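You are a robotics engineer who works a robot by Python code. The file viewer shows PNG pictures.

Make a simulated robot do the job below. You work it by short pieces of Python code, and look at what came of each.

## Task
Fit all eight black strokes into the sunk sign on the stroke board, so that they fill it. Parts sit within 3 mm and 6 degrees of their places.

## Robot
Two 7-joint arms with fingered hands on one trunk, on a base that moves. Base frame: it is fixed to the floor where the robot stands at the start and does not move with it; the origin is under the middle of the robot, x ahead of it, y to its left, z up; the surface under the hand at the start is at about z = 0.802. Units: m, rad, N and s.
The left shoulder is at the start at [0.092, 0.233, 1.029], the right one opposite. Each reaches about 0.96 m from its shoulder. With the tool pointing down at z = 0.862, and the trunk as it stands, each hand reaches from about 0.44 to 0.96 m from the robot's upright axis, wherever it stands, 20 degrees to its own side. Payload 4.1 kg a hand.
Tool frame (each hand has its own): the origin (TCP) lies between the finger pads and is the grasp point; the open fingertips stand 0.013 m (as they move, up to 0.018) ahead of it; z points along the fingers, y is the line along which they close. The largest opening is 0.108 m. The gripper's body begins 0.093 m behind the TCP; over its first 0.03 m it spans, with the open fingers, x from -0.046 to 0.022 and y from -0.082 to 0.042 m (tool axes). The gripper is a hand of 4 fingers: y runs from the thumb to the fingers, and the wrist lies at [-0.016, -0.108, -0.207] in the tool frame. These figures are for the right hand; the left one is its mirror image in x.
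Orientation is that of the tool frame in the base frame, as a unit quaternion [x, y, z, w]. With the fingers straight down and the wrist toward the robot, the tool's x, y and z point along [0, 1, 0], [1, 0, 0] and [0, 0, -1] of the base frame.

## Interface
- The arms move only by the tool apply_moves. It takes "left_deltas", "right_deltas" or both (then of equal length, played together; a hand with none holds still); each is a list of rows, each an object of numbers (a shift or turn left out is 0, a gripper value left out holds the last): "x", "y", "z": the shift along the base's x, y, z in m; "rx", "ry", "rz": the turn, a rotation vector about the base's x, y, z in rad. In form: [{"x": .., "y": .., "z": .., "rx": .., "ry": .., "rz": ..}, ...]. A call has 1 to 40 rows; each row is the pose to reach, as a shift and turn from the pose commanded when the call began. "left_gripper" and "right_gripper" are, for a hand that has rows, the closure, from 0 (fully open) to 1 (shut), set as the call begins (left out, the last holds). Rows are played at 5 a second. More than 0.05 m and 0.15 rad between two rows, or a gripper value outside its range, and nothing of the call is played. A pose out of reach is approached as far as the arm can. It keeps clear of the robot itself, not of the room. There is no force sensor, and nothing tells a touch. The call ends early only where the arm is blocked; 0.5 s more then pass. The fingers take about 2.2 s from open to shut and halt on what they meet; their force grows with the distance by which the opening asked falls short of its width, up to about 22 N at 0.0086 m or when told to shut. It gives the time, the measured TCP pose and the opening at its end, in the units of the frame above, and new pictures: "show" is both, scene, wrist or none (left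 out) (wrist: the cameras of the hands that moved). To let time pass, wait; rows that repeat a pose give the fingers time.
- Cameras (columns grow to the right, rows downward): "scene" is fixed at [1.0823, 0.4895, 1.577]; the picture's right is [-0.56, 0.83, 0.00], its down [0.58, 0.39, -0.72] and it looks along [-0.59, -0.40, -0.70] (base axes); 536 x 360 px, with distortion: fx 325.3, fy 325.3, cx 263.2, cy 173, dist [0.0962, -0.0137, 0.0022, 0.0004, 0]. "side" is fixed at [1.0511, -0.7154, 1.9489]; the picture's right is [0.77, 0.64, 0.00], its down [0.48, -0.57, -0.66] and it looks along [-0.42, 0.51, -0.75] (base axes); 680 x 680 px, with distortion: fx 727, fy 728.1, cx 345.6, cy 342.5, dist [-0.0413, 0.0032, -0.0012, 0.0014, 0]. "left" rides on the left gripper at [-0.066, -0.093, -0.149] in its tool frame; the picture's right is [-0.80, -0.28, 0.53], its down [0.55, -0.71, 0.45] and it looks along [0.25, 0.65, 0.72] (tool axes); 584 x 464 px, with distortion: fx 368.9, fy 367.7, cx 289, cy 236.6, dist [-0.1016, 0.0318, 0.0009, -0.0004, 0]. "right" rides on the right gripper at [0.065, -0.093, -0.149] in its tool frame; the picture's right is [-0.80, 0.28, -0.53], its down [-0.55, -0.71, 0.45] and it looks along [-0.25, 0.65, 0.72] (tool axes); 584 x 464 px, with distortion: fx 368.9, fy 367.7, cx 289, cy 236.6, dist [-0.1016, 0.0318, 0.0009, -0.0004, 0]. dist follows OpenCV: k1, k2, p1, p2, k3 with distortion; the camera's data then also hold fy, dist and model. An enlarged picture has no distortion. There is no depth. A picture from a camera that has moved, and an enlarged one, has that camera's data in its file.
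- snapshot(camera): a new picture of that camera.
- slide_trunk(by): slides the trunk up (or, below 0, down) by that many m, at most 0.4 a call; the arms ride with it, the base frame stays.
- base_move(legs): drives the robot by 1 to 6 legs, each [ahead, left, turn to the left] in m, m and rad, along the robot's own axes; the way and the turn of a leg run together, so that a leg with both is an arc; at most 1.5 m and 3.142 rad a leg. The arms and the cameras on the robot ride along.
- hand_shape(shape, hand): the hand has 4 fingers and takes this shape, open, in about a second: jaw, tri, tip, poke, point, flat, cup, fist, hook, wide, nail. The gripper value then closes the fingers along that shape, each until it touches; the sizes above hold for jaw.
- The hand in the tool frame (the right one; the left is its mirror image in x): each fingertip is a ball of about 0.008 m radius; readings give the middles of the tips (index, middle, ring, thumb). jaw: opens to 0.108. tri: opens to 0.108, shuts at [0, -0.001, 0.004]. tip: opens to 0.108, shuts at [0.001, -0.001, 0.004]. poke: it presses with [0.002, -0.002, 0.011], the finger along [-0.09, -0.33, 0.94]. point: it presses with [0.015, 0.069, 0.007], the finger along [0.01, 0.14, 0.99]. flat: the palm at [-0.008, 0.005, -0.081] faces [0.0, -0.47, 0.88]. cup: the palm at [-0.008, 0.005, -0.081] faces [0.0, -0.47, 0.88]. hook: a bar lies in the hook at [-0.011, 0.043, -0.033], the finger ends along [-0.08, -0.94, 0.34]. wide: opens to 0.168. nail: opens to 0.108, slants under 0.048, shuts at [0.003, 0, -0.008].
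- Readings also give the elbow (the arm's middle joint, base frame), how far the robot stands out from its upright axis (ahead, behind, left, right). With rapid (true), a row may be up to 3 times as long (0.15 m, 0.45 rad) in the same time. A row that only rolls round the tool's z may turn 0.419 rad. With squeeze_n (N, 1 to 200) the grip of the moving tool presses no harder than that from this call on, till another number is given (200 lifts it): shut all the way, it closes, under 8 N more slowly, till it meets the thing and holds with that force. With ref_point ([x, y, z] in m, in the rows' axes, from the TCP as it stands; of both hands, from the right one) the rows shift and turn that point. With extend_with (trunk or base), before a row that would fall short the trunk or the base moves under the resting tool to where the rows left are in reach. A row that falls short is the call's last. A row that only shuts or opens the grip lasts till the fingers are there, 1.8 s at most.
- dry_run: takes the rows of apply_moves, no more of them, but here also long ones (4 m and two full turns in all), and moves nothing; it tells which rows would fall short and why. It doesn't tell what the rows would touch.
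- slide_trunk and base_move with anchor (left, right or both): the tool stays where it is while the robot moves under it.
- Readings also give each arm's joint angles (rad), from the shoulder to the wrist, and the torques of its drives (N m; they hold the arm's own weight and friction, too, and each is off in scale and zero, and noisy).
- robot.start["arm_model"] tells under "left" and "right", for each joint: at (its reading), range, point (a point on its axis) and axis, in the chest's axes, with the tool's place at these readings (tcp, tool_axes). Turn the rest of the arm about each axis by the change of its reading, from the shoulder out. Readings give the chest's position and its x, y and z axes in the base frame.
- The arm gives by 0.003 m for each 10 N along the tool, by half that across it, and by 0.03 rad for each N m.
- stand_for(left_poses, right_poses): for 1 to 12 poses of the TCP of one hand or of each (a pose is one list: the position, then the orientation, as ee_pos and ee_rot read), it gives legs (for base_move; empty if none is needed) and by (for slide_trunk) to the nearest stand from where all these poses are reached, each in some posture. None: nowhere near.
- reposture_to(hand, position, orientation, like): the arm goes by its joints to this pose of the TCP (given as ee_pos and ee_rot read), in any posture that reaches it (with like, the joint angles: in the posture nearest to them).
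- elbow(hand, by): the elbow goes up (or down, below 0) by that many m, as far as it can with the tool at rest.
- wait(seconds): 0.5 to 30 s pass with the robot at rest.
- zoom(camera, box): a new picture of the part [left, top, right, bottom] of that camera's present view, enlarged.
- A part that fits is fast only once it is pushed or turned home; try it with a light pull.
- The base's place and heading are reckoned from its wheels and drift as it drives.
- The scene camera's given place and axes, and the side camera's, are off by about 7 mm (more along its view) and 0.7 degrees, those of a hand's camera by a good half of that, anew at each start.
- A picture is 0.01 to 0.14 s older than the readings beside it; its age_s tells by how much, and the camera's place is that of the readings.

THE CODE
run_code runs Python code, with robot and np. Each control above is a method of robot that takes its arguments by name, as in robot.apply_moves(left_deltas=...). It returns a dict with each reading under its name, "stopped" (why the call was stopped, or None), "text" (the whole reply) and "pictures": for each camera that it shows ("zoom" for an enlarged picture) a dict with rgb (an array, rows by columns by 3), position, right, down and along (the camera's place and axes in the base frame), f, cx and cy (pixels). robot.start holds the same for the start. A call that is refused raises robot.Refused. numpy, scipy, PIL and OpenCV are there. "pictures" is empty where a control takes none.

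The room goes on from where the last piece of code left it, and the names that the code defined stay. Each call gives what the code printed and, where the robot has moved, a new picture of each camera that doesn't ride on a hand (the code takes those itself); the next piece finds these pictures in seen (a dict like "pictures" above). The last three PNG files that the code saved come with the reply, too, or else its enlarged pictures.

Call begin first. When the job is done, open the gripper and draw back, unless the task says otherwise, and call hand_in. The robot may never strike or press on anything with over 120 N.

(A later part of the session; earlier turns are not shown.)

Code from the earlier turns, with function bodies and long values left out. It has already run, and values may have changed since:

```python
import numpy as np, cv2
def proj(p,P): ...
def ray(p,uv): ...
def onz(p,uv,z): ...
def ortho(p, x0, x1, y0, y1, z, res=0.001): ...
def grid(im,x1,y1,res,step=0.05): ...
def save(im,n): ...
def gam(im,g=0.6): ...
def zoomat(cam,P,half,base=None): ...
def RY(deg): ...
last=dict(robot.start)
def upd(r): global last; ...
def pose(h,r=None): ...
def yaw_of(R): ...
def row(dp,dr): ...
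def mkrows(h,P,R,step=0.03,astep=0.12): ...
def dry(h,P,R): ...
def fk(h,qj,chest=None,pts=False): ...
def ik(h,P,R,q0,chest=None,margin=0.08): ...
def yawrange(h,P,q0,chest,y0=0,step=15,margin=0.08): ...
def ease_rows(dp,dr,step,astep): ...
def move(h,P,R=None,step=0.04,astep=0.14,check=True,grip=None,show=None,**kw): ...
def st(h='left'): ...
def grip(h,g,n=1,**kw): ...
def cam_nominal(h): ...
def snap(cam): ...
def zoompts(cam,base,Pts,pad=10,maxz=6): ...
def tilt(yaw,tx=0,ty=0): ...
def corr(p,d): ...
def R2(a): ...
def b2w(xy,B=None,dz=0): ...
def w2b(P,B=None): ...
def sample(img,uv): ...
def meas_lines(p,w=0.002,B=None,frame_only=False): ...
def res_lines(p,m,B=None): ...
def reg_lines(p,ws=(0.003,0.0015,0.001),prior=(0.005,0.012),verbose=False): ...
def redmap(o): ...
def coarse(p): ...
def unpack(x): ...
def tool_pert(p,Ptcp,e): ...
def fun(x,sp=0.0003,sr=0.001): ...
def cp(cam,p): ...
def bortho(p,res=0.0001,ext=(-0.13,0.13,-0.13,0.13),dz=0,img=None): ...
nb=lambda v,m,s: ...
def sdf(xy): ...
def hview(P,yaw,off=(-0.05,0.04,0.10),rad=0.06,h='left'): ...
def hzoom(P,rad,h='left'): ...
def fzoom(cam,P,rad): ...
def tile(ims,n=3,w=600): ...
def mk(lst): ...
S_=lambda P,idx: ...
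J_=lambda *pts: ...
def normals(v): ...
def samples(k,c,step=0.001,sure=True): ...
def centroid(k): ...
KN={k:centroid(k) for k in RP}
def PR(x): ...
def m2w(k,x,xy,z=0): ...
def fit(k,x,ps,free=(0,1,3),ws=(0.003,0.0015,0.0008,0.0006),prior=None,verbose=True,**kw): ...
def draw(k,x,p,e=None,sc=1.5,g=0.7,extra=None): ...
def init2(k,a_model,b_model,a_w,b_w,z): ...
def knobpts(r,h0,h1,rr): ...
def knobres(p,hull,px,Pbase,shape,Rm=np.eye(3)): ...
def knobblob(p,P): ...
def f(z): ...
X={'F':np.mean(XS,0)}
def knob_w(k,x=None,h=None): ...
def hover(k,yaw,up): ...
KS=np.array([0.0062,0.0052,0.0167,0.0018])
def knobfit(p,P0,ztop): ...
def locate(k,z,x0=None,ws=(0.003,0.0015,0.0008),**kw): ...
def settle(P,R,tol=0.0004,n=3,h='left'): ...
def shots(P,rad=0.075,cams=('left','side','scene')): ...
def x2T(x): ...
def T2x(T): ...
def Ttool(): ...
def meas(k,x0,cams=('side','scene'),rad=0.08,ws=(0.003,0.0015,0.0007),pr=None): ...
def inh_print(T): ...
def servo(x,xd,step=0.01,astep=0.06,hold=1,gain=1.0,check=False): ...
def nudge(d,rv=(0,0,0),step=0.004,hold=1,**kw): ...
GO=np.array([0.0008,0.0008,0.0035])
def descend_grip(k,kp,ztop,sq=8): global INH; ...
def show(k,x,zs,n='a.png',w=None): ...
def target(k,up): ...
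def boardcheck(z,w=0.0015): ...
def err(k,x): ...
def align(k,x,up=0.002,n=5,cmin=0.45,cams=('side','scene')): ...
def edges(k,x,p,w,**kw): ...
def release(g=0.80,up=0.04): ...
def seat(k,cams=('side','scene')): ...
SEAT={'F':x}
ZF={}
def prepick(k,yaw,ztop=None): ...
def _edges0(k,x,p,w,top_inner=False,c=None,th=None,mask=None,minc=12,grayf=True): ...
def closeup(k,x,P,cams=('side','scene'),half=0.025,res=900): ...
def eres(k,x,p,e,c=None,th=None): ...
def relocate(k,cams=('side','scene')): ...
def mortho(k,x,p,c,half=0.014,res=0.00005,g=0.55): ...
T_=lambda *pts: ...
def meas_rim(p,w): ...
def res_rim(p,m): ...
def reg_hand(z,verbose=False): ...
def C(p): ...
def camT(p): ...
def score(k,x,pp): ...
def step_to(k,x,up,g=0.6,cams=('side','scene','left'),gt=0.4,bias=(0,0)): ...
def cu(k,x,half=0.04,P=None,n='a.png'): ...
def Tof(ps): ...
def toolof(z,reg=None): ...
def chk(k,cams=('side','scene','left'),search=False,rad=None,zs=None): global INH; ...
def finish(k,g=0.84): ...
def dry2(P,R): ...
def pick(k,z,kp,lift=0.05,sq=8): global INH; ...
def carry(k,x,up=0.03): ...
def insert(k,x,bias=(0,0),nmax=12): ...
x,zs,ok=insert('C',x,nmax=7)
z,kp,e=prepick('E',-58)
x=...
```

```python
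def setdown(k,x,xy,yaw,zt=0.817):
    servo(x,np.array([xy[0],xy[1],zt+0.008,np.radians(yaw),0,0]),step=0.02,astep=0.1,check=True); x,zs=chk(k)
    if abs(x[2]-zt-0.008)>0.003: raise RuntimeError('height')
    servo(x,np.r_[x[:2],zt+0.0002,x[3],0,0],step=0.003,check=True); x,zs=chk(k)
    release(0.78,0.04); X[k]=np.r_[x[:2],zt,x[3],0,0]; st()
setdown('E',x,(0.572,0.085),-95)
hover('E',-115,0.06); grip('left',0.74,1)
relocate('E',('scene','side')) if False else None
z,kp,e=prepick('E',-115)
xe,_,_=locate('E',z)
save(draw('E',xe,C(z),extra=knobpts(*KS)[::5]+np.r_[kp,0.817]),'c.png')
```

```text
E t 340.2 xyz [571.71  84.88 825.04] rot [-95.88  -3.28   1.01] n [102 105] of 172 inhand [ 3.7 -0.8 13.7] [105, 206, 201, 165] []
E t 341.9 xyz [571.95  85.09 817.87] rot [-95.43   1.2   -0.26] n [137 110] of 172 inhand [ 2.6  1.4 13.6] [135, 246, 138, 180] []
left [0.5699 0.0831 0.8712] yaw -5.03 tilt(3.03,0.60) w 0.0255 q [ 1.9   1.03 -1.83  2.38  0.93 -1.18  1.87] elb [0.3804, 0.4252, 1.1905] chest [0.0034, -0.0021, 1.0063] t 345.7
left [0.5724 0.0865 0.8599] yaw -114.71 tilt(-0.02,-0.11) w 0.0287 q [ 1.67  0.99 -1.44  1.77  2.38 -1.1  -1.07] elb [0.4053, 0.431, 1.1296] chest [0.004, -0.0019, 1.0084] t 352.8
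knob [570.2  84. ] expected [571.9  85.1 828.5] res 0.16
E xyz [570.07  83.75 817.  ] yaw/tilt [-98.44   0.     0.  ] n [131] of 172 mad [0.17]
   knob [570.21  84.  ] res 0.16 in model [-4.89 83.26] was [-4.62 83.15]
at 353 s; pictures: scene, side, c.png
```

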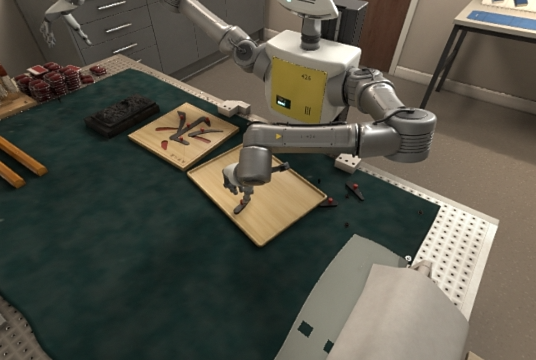

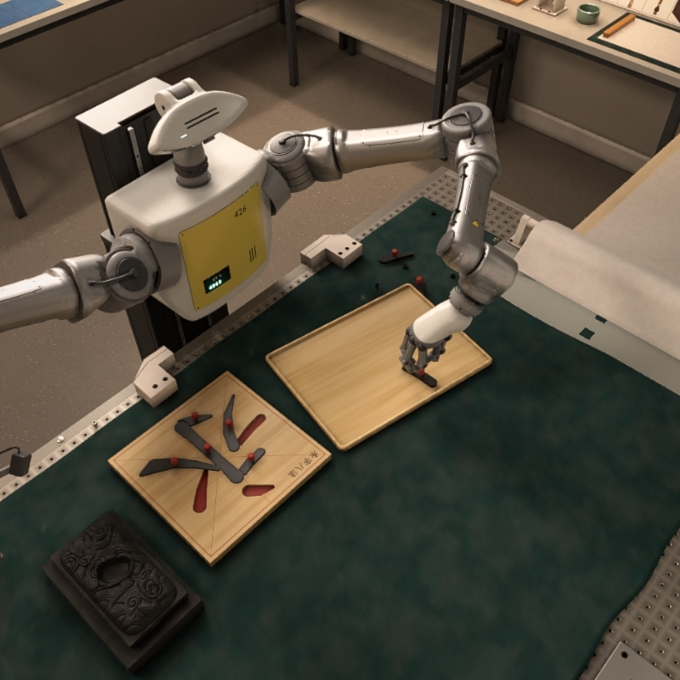

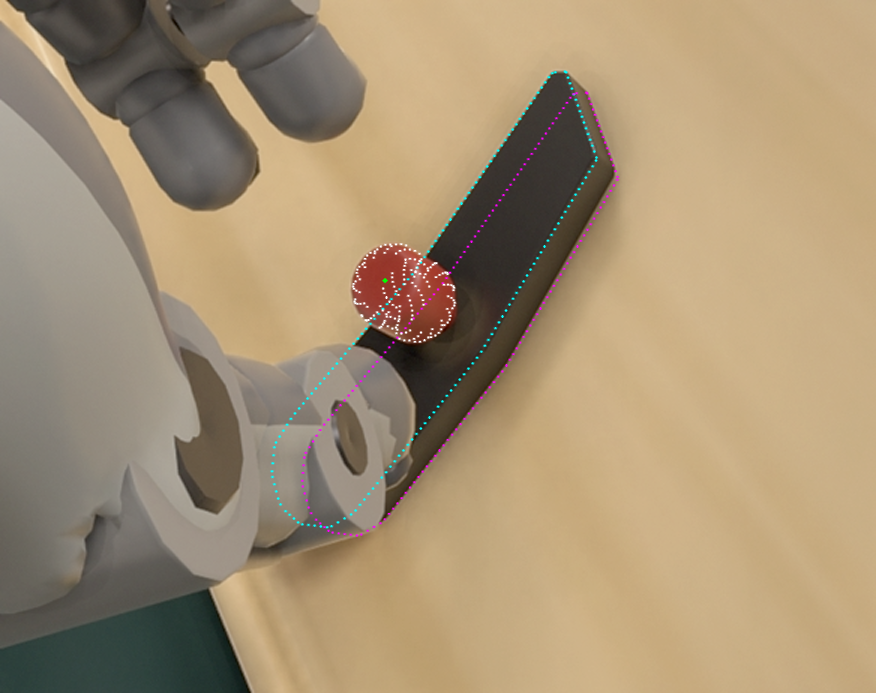

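```python
X['E']=xe
pick('E',z,kp,lift=0.055)
move('left',[0.56,0.0,0.885],RY(-60),step=0.03,astep=0.1)
x,zs=chk('E',search=True)
x,zs=carry('E',x)
def neighbours(k):
    p,q=pose('left'); d=b2w(KN[k])
    print({j:(q.inv().apply(b2w(KN[j])-d)[:2]*1000).round(0).tolist() for j in SEAT if np.linalg.norm(KN[j]-KN[k])<0.09})
neighbours('E'); show('E',x,zs)
```

```text
d [ -2.3654  -0.0053 -28.6056] now [0.5698 0.0853 0.8317]
0.0015 [[-0.0107, 0.0097, 0.0052], [0.0089, 0.0031, 0.0032], [0.027, -0.0054, -0.07], [-0.0014, -0.0102, 0.0034]]
E t 363.4 xyz [559.73  -1.92 870.93] rot [-45.01   1.37   1.42] n [117  80] of 172 inhand [-1.9  0.  13.5] [23, 81, 196, 71] []
left [ 0.4023 -0.2269  0.871 ] yaw -18.14 tilt(1.93,0.27) w 0.0011 q [ 2.24  0.24 -1.66  2.15  1.22 -1.19  2.22] elb [0.3848, 0.106, 1.2532] chest [0.0022, -0.0021, 1.008] t 366.9
E t 366.9 xyz [ 403.19 -228.98  857.37] rot [-3.69  0.23  4.85] n [ 94 109 102] of 172 inhand [-2.3  0.6 14.8] [284, 303, 168, 304] [101]
   err xy [-0.68  0.2 ] yaw -0.86 underside h 29.96 (28.81..31.08) min clearance -1.45
   board in side 103 shift mm [-0.06  0.02] deg -0.003 mad 0.04
   board in scene 232 shift mm [0.24 0.11] deg 0.008 mad 0.04
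{'D': [-31.0, 65.0], 'C': [-34.0, -24.0]}
at 367 s; pictures: scene, side, a.png
```

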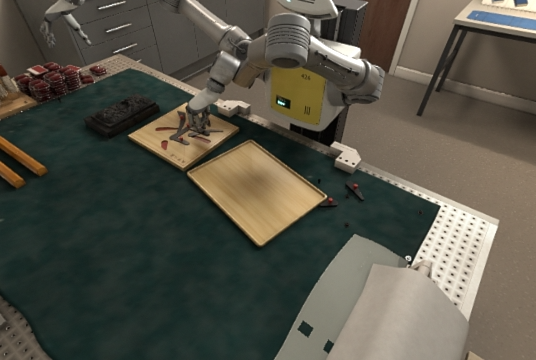

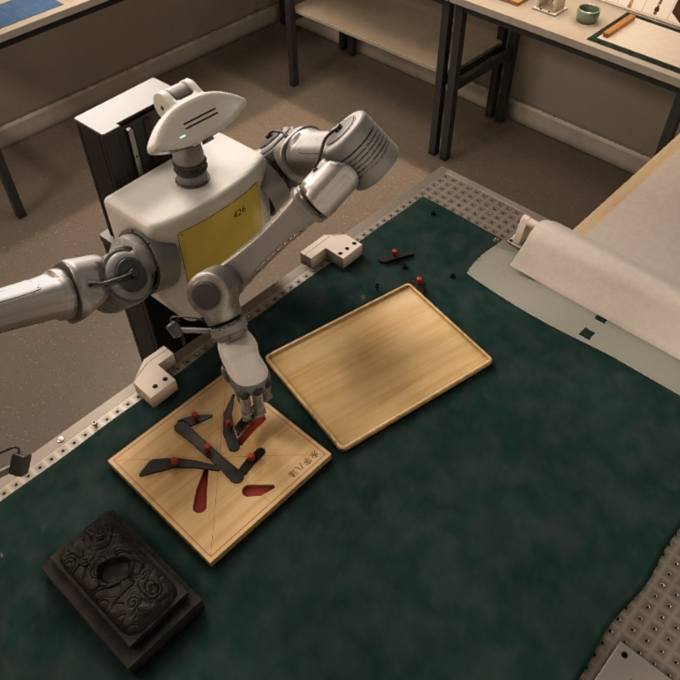

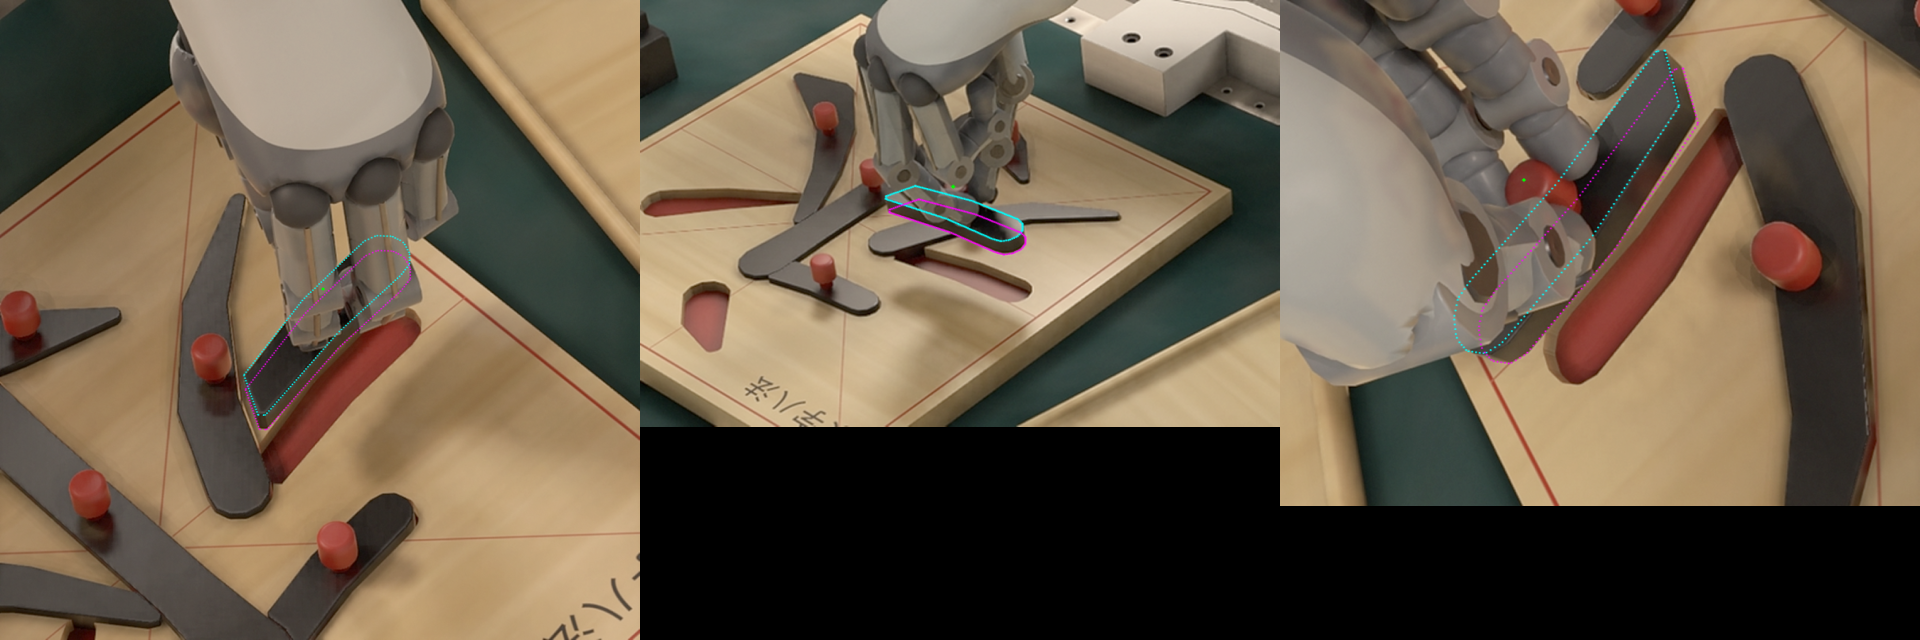

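```python
x,zs,e=step_to('E',x,0.010,g=0.9,gt=0.8)
x,zs,ok=insert('E',x,nmax=9,bias=(0,0.1))
cu('E',x,0.05); print(ok); st()
```

```text
E t 369.2 xyz [ 403.81 -229.49  837.46] rot [-2.89 -0.14 -0.04] n [ 83 129 103] of 172 inhand [-2.4  0.6 14.9] [314, 315, 298, 293] [69]
   err xy [-0.06 -0.31] yaw -0.06 underside h 10.05 (9.95..10.16) min clearance 0.07
   err xy [-0.06 -0.31] yaw -0.06 underside h 10.05 (9.95..10.16) min clearance 0.07
E t 370.5 xyz [ 404.15 -228.83  830.43] rot [-3.03 -1.07 -0.9 ] n [ 95 129 104] of 172 inhand [-2.5  0.5 14.9] [327, 325, 305, 211] [61]
   err xy [0.28 0.35] yaw -0.21 underside h 3.02 (2.23..3.96) min clearance 0.10
      cmd 3.0 push 0.0
E t 371.4 xyz [ 404.28 -229.27  827.82] rot [-3.33 -1.48 -0.7 ] n [ 76 101  97] of 172 inhand [-2.4  0.8 15. ] [274, 256, 233, 240] [61]
   err xy [ 0.41 -0.09] yaw -0.50 underside h 0.41 (-0.63..1.60) min clearance -0.07
      cmd 0.5 push 0.0
E t 372.3 xyz [ 403.41 -229.28  827.45] rot [-2.48 -1.79 -1.7 ] n [90 96 69] of 172 inhand [-2.5  0.7 15.2] [254, 248, 247, 241] [24]
   err xy [-0.46 -0.09] yaw 0.35 underside h 0.04 (-1.33..1.66) min clearance 0.10
      cmd 0.4 push 0.0
E t 373.2 xyz [ 403.98 -229.03  825.41] rot [-2.65 -0.06 -1.12] n [30 69 68] of 172 inhand [-2.4  0.8 15.1] [166, 166, 159, 140] [36]
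   err xy [0.11 0.15] yaw 0.17 underside h -2.00 (-2.26..-1.71) min clearance 0.28
      cmd -2.5 push 0.5
E t 374.3 xyz [ 404.05 -228.71  821.25] rot [-2.69 -0.04 -1.4 ] n [31 72 85] of 172 inhand [-2.4  0.8 15.1] [187, 118, 137, 140] [45]
   err xy [0.18 0.48] yaw 0.14 underside h -6.16 (-6.47..-5.82) min clearance 0.08
      cmd -5.8 push 0.0
True
left [ 0.4028 -0.2266  0.8352] yaw -16.86 tilt(5.00,1.14) w 0.0017 q [ 2.23  0.16 -1.73  2.15  1.13 -1.23  2.32] elb [0.3872, 0.085, 1.2328] chest [0.0028, -0.004, 1.007] t 374.3
at 374 s; pictures: scene, side, a.png
```

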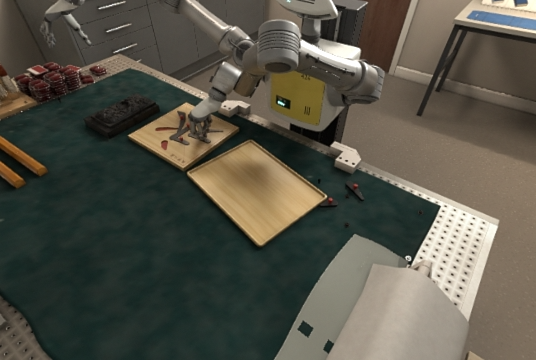

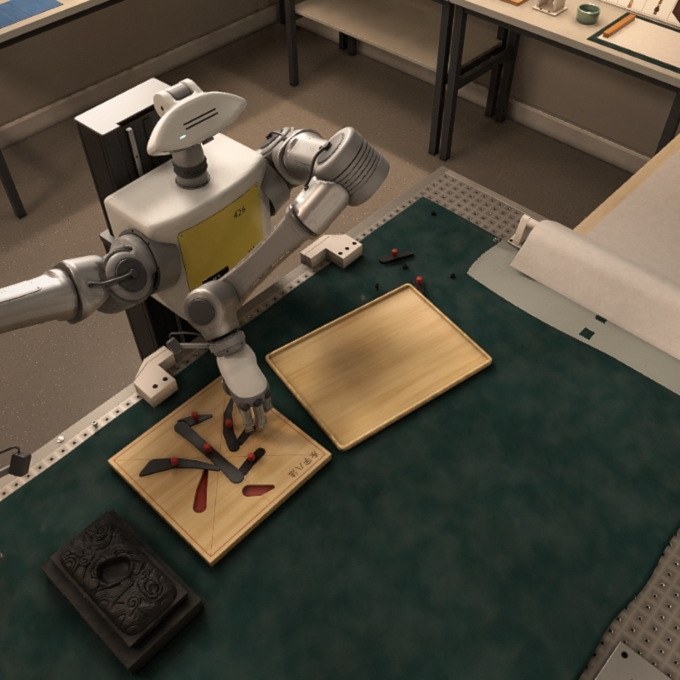

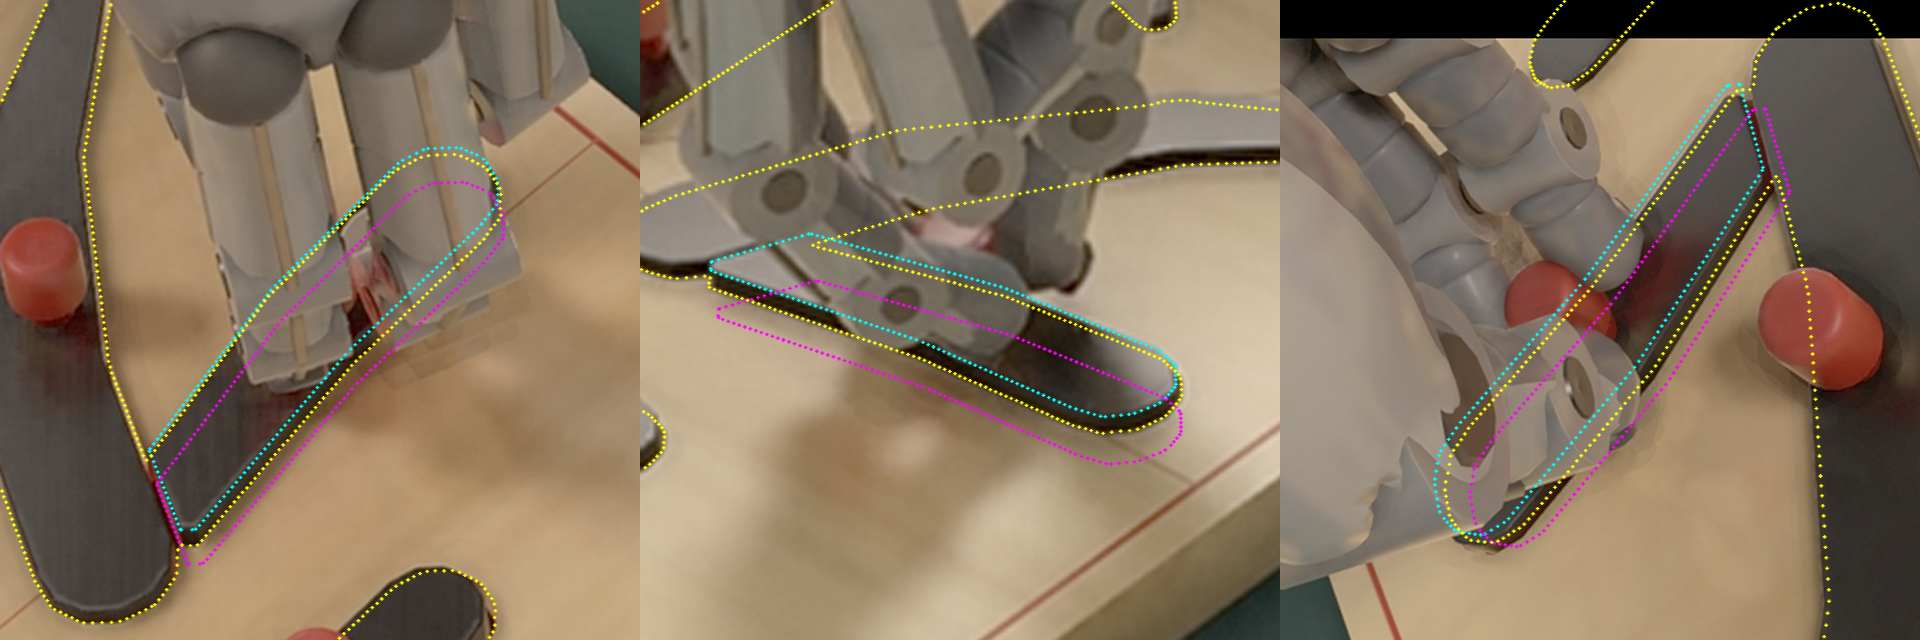

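```python
x,zs=finish('E')
for k in 'GH': X[k][2]=0.811
zg=shots([0.38,0.31,0.811],0.11,('side','scene'))
save(np.hstack([grid(gam(ortho(C(z),0.27,0.50,0.20,0.42,0.811,0.00025),0.6),0.50,0.42,0.00025,0.02) for z in zg]),'a.png')
zc=shots([0.41,0.285,0.811],0.03,('side','scene'))
save(tile([gam(cv2.resize(z['rgb'][z['rgb'].shape[0]//4:3*z['rgb'].shape[0]//4,z['rgb'].shape[1]//4:3*z['rgb'].shape[1]//4],None,fx=3,fy=3,interpolation=cv2.INTER_CUBIC),0.6) for z in zc],2,850),'c.png')
```

```text
E xyz [ 402.63 -229.04  820.08] yaw/tilt [-2.47  0.18 -2.23] n [132, 42] of 172 mad [0.11, 0.07]
   err xy [-1.24  0.15] yaw 0.36 underside h -7.33 (-7.72..-6.94) min clearance -0.40
   board in side 154 shift mm [ 0.08 -0.05] deg 0.001 mad 0.02
   board in scene 191 shift mm [0.24 0.09] deg 0.010 mad 0.03
at 382 s; pictures: scene, side, b.png, a.png, c.png
```

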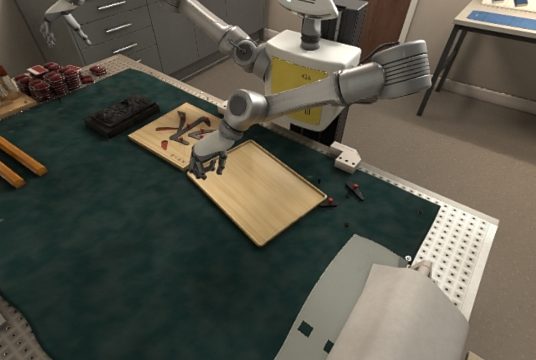

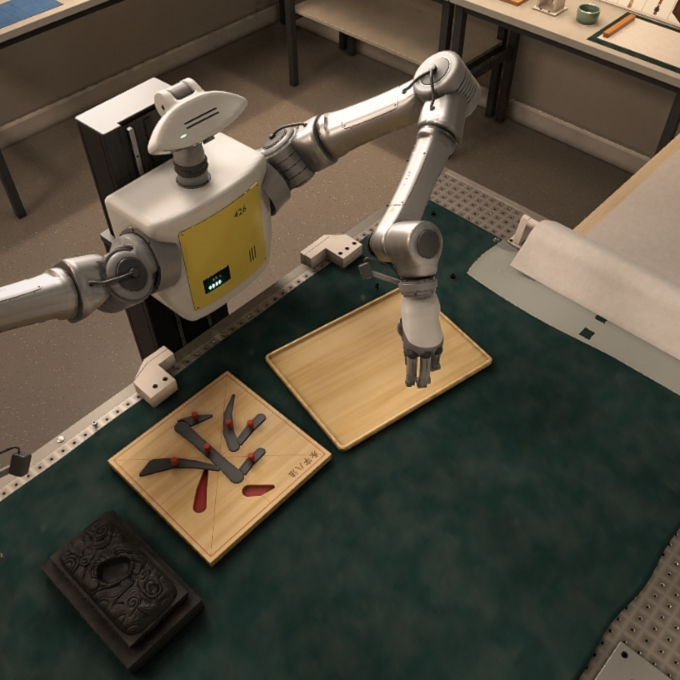

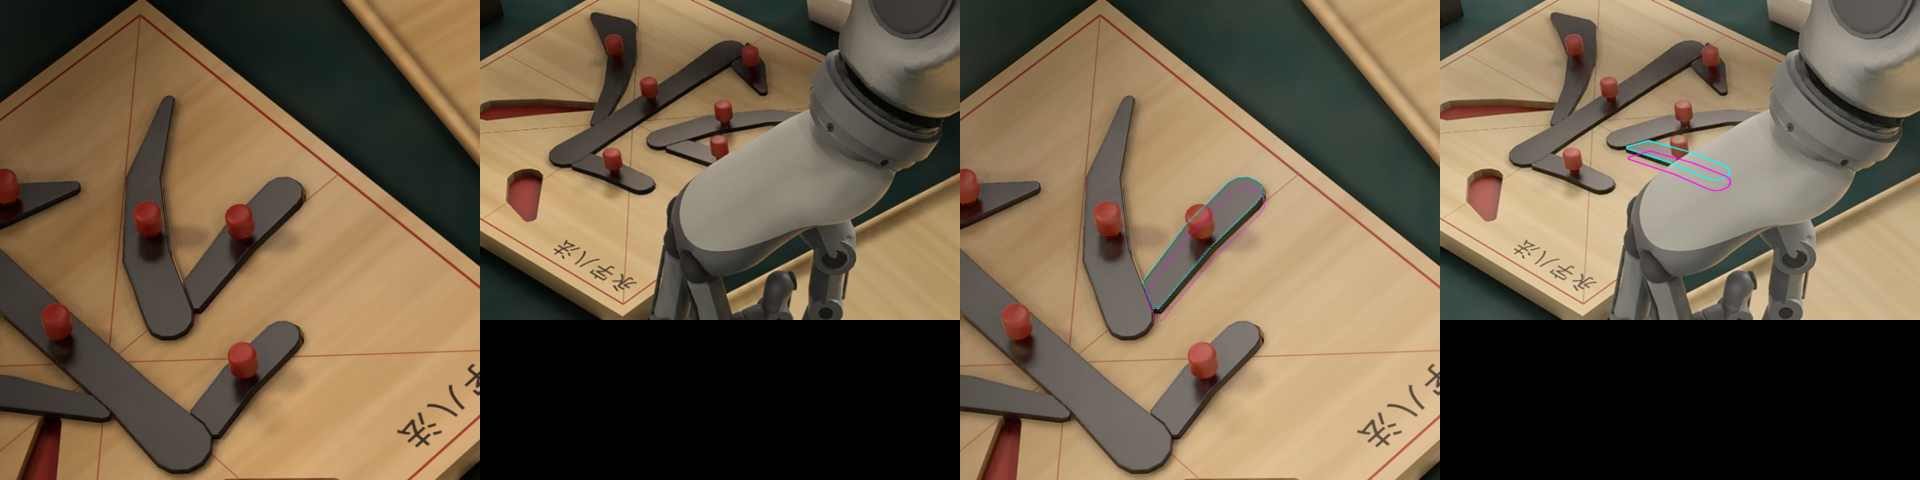

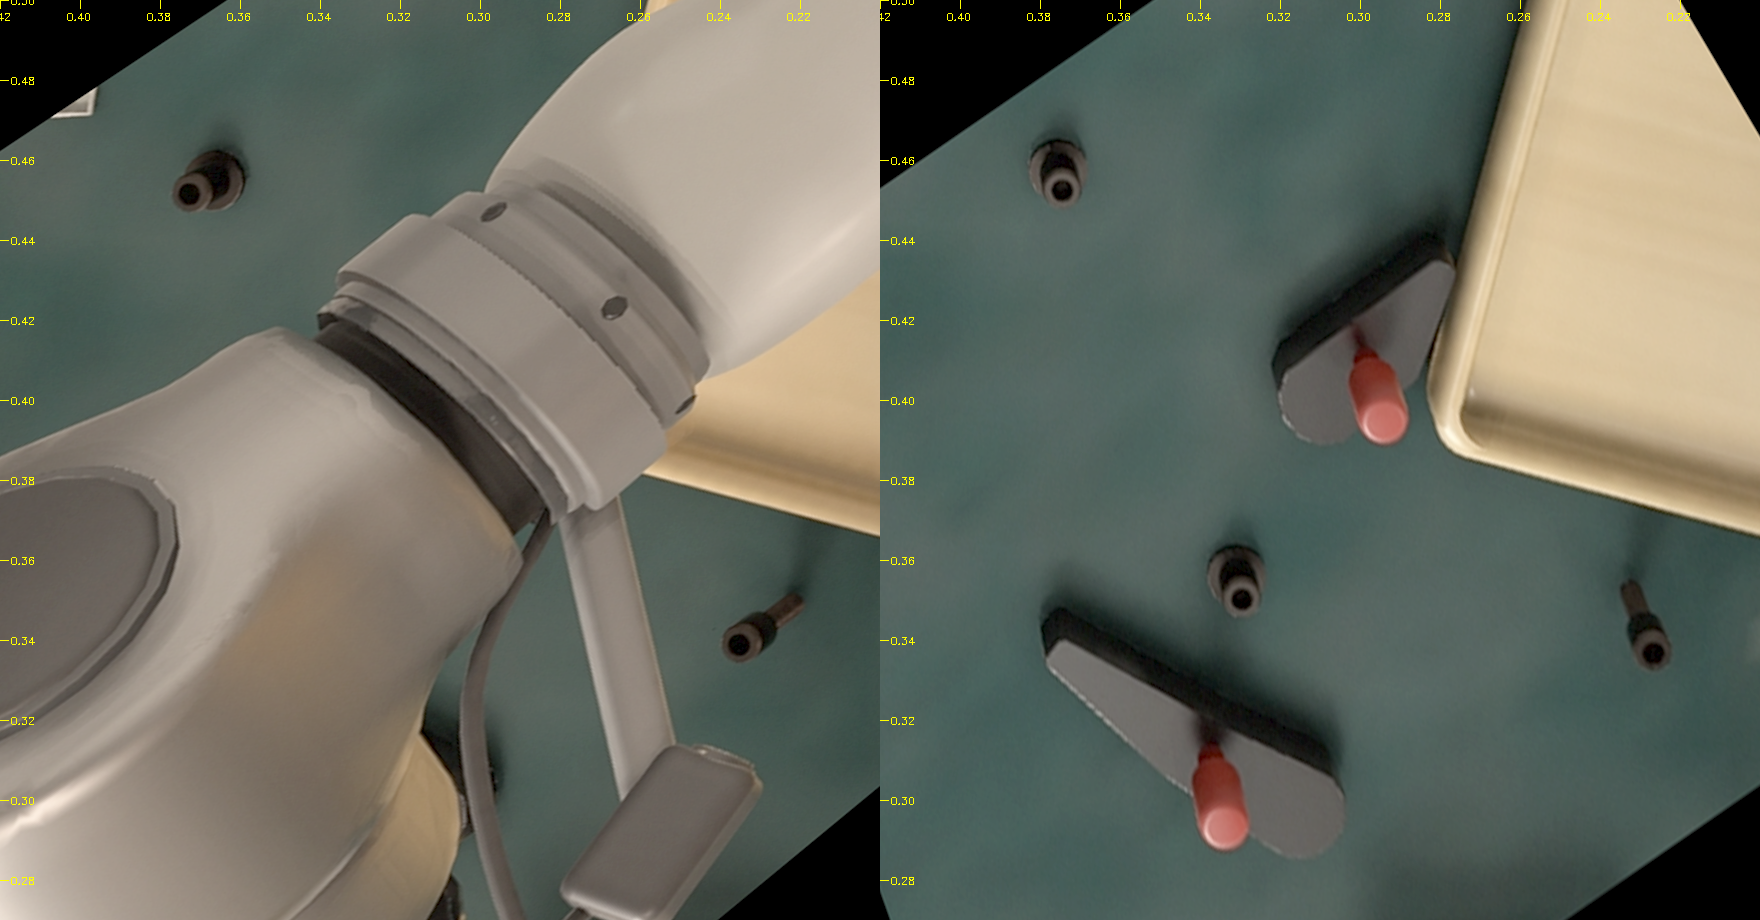

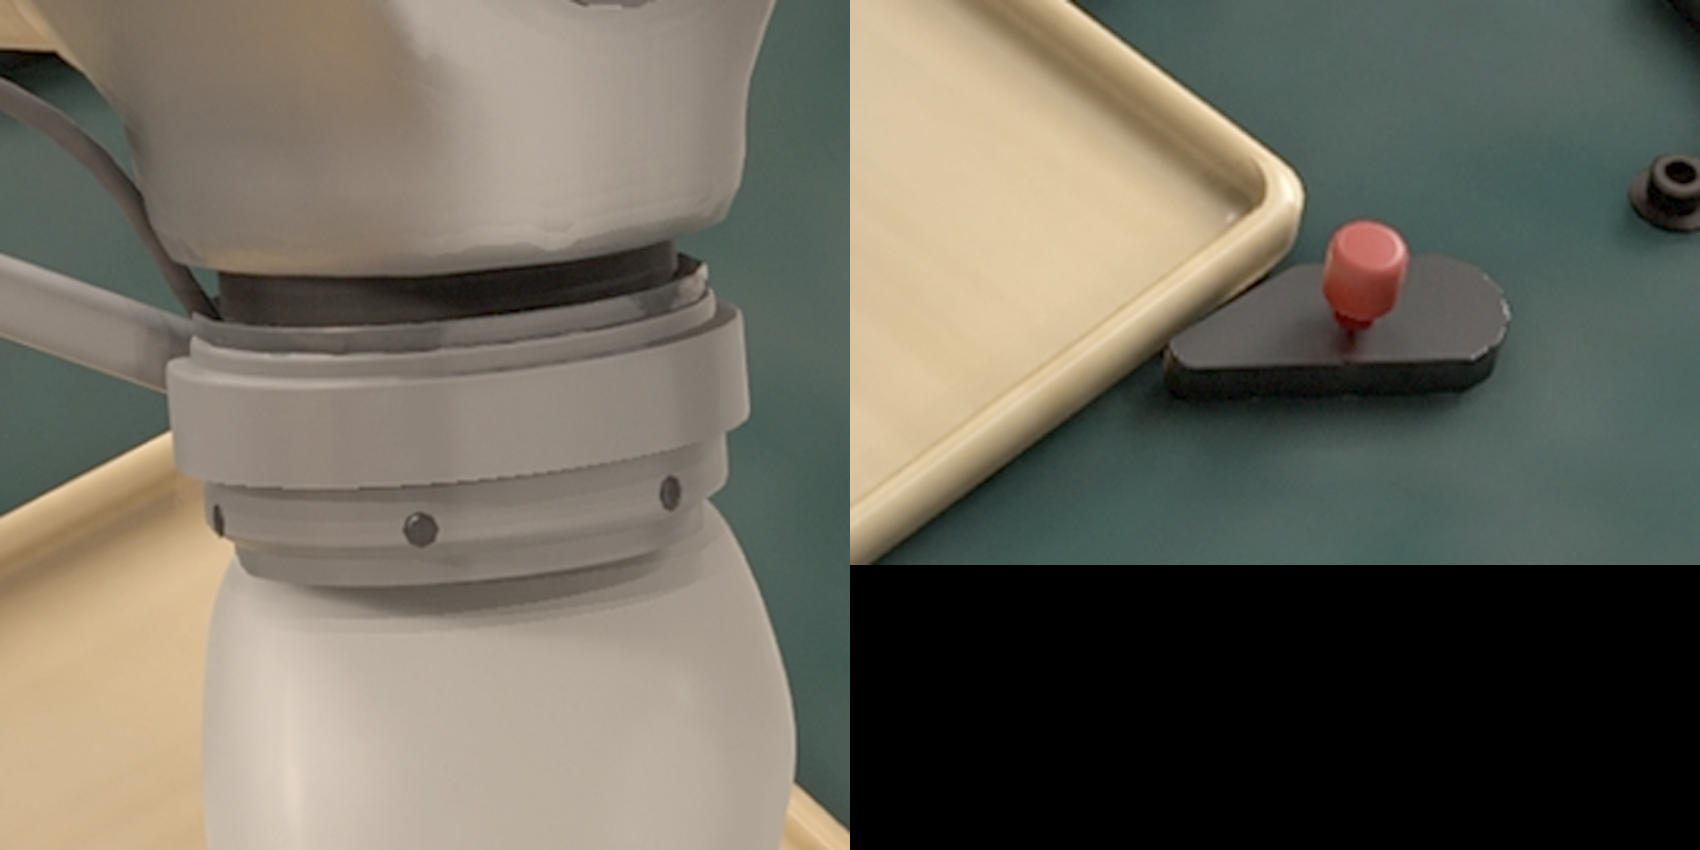

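```python
out=[]
for zz in(0.812,0.816,0.820):
    out.append([grid(gam(ortho(C(z),0.37,0.45,0.25,0.33,zz,0.00016),0.8),0.45,0.33,0.00016,0.01) for z in ZF['G']])
save(np.vstack([np.hstack([o[i] for o in out]) for i in(0,1)]),'a.png')
qc=np.array(last['left_joint angles'])
for k in 'GH':
    for ch in(1.007,0.9,1.15):
        print(k,ch,yawrange('left',knob_w(k)+[0,0,0.0035],qc,[0,0,ch],-120,margin=0.03))
```

```text
G 1.007 [[-240, -75]]
G 0.9 [[-255, -60]]
G 1.15 [[-255, -60], [30, 75]]
H 1.007 [[-180, -90]]
H 0.9 [[-195, -75]]
H 1.15 [[-195, -90], [-60, -60]]
at 382 s; pictures: a.png
```

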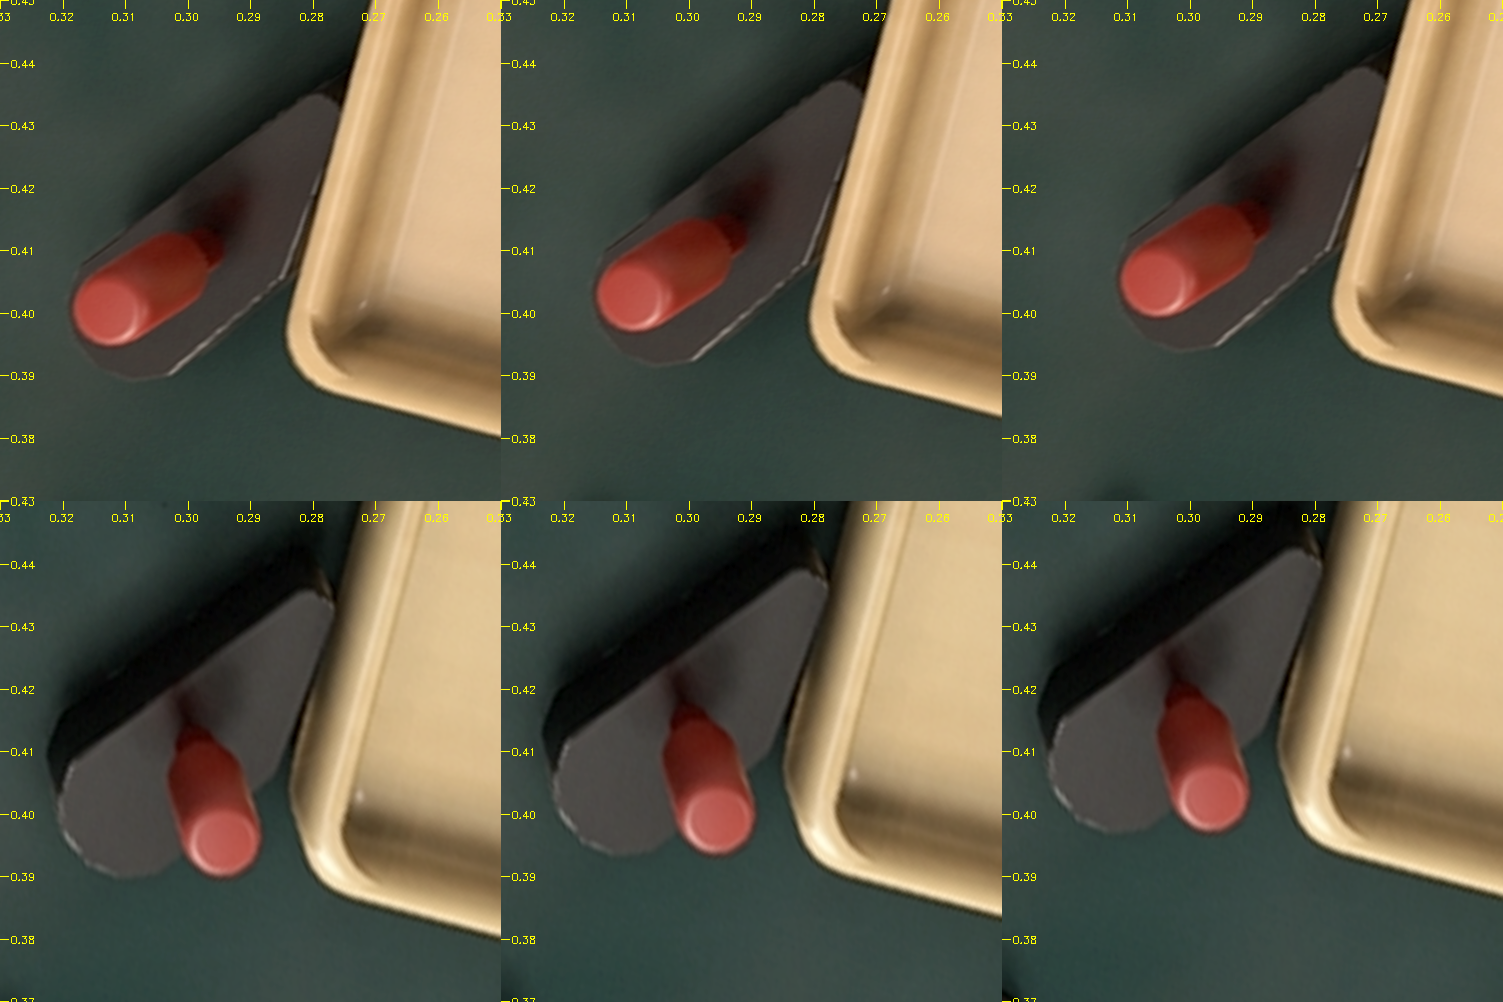

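```python
move('left',[0.53,0.22,0.95],RY(-110)); st()
move('left',[0.43,0.29,0.93],RY(-170)); st()
R=RY(-197); print(dry2(knob_w('G')-R.apply(GO),R))
GH=0.0125
z,kp,e=prepick('G',-197)
xg,_,_=locate('G',z,minc=7)
save(draw('G',xg,C(z),extra=knobpts(*KS)[::5]+np.r_[kp,0.811]),'c.png')
```

```text
left [0.5296 0.2205 0.9517] yaw -110.15 tilt(-0.29,-0.30) w 0.0264 q [ 1.74  1.35 -1.4   1.87  2.52 -1.3  -1.11] elb [0.3047, 0.5176, 1.1653] chest [0.0038, -0.0007, 1.0079] t 385.2
left [0.4299 0.2899 0.9286] yaw -169.86 tilt(-0.09,0.07) w 0.0264 q [ 1.65  1.39 -1.29  2.05  2.55 -1.82 -1.85] elb [0.2936, 0.5328, 1.1507] chest [0.0025, -0.002, 1.0093] t 387.8
every row is in reach
left [0.4122 0.2984 0.8543] yaw 163.07 tilt(0.25,0.04) w 0.0264 q [ 1.54  1.32 -1.32  2.24  2.33 -1.85 -2.16] elb [0.3188, 0.5303, 1.1222] chest [0.0022, -0.0014, 1.0067] t 390.8
knob [408.7 296.9] expected [411.  297.1 823.5] res 0.14
G xyz [408.85 296.65 811.  ] yaw/tilt [-96.66   0.     0.  ] n [98] of 134 mad [0.17]
   knob [408.65 296.92] res 0.14 in model [100.21   0.31] was [100.45   0.53]
at 391 s; pictures: scene, side, c.png
```

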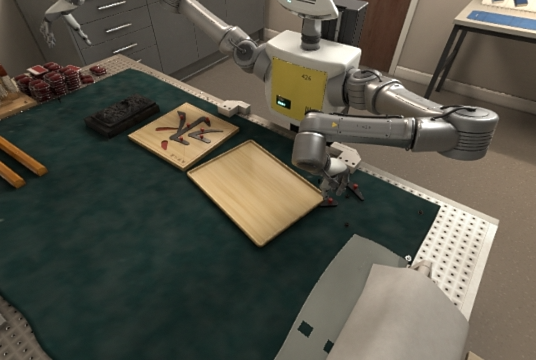

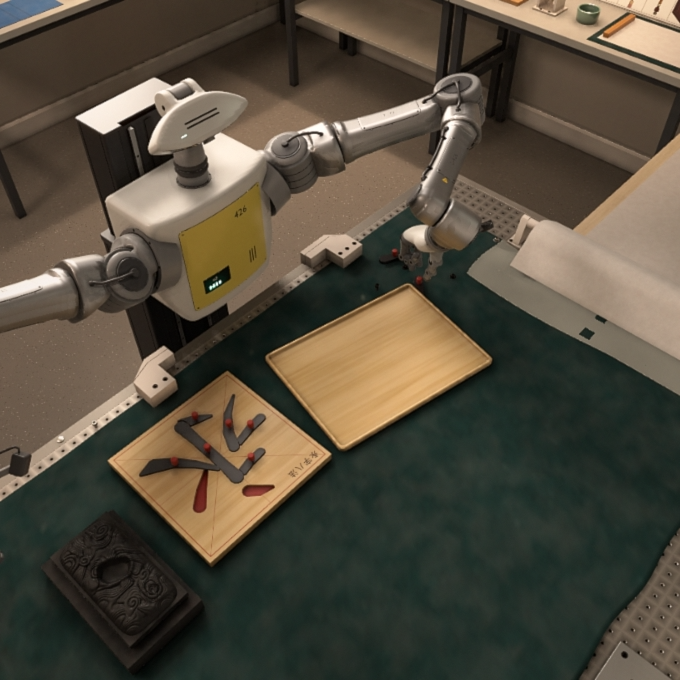

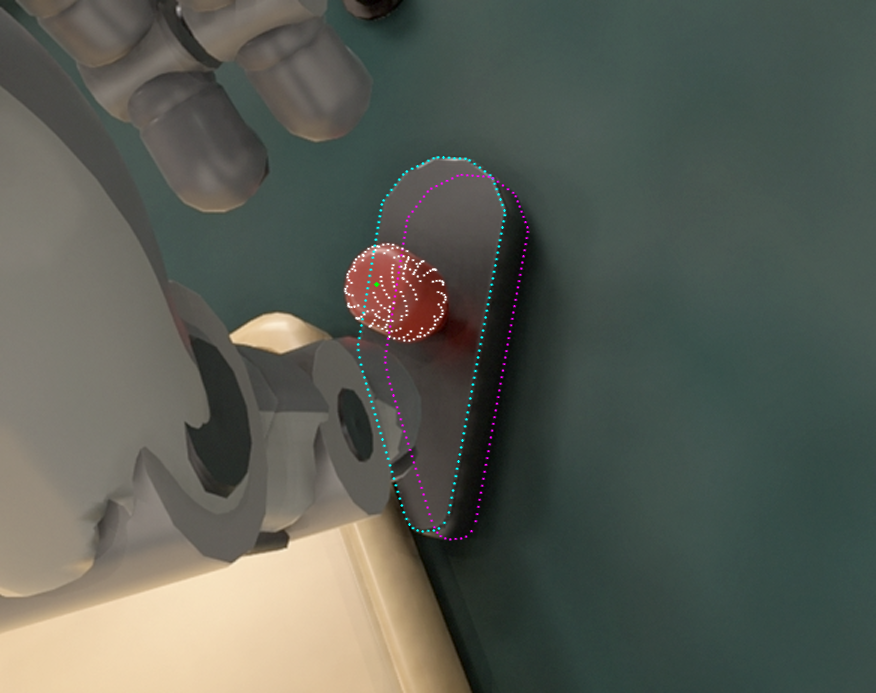

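```python
X['G']=xg
pick('G',z,kp,lift=0.001)
nudge([0.0007,0.003,0.006],step=0.004); nudge([0,0,0.05],step=0.01)
z=hzoom(knob_w('G')+[0,0,0.05],0.06); save(z['rgb'],'c.png')
move('left',[0.48,0.18,0.89],RY(-150),step=0.03,astep=0.1)
move('left',[0.53,0.03,0.885],RY(-108),step=0.03,astep=0.1)
x,zs=chk('G',search=True); show('G',x,zs); print(last['left_gripper_width'],last['left_fingertips']); st()
```

```text
d [ -1.4521   0.3932 -27.3667] now [0.4109 0.2989 0.826 ]
0.0038 [[-0.0097, 0.0082, 0.0044], [0.0095, 0.0077, 0.0043], [0.0273, -0.0058, -0.0689], [0.0, -0.0112, 0.0024]]
G t 405.2 xyz [529.1   29.95 869.52] rot [-6.16  5.69  3.98] n [104  84] of 134 inhand [-0.7  0.6 15.9] [50, 187, 186, 81] []
0.0037 [[-0.0097, 0.0075, 0.0042], [0.0102, 0.0086, 0.0056], [0.028, -0.0048, -0.071], [0.0, -0.0112, 0.0024]]
left [0.53   0.0302 0.8854] yaw -108.06 tilt(-0.30,0.28) w 0.0037 q [ 1.79  0.97 -1.5   1.94  2.34 -0.91 -0.78] elb [0.4037, 0.414, 1.1676] chest [0.0039, -0.0015, 1.0072] t 405.2
at 405 s; pictures: scene, side, c.png, a.png
```

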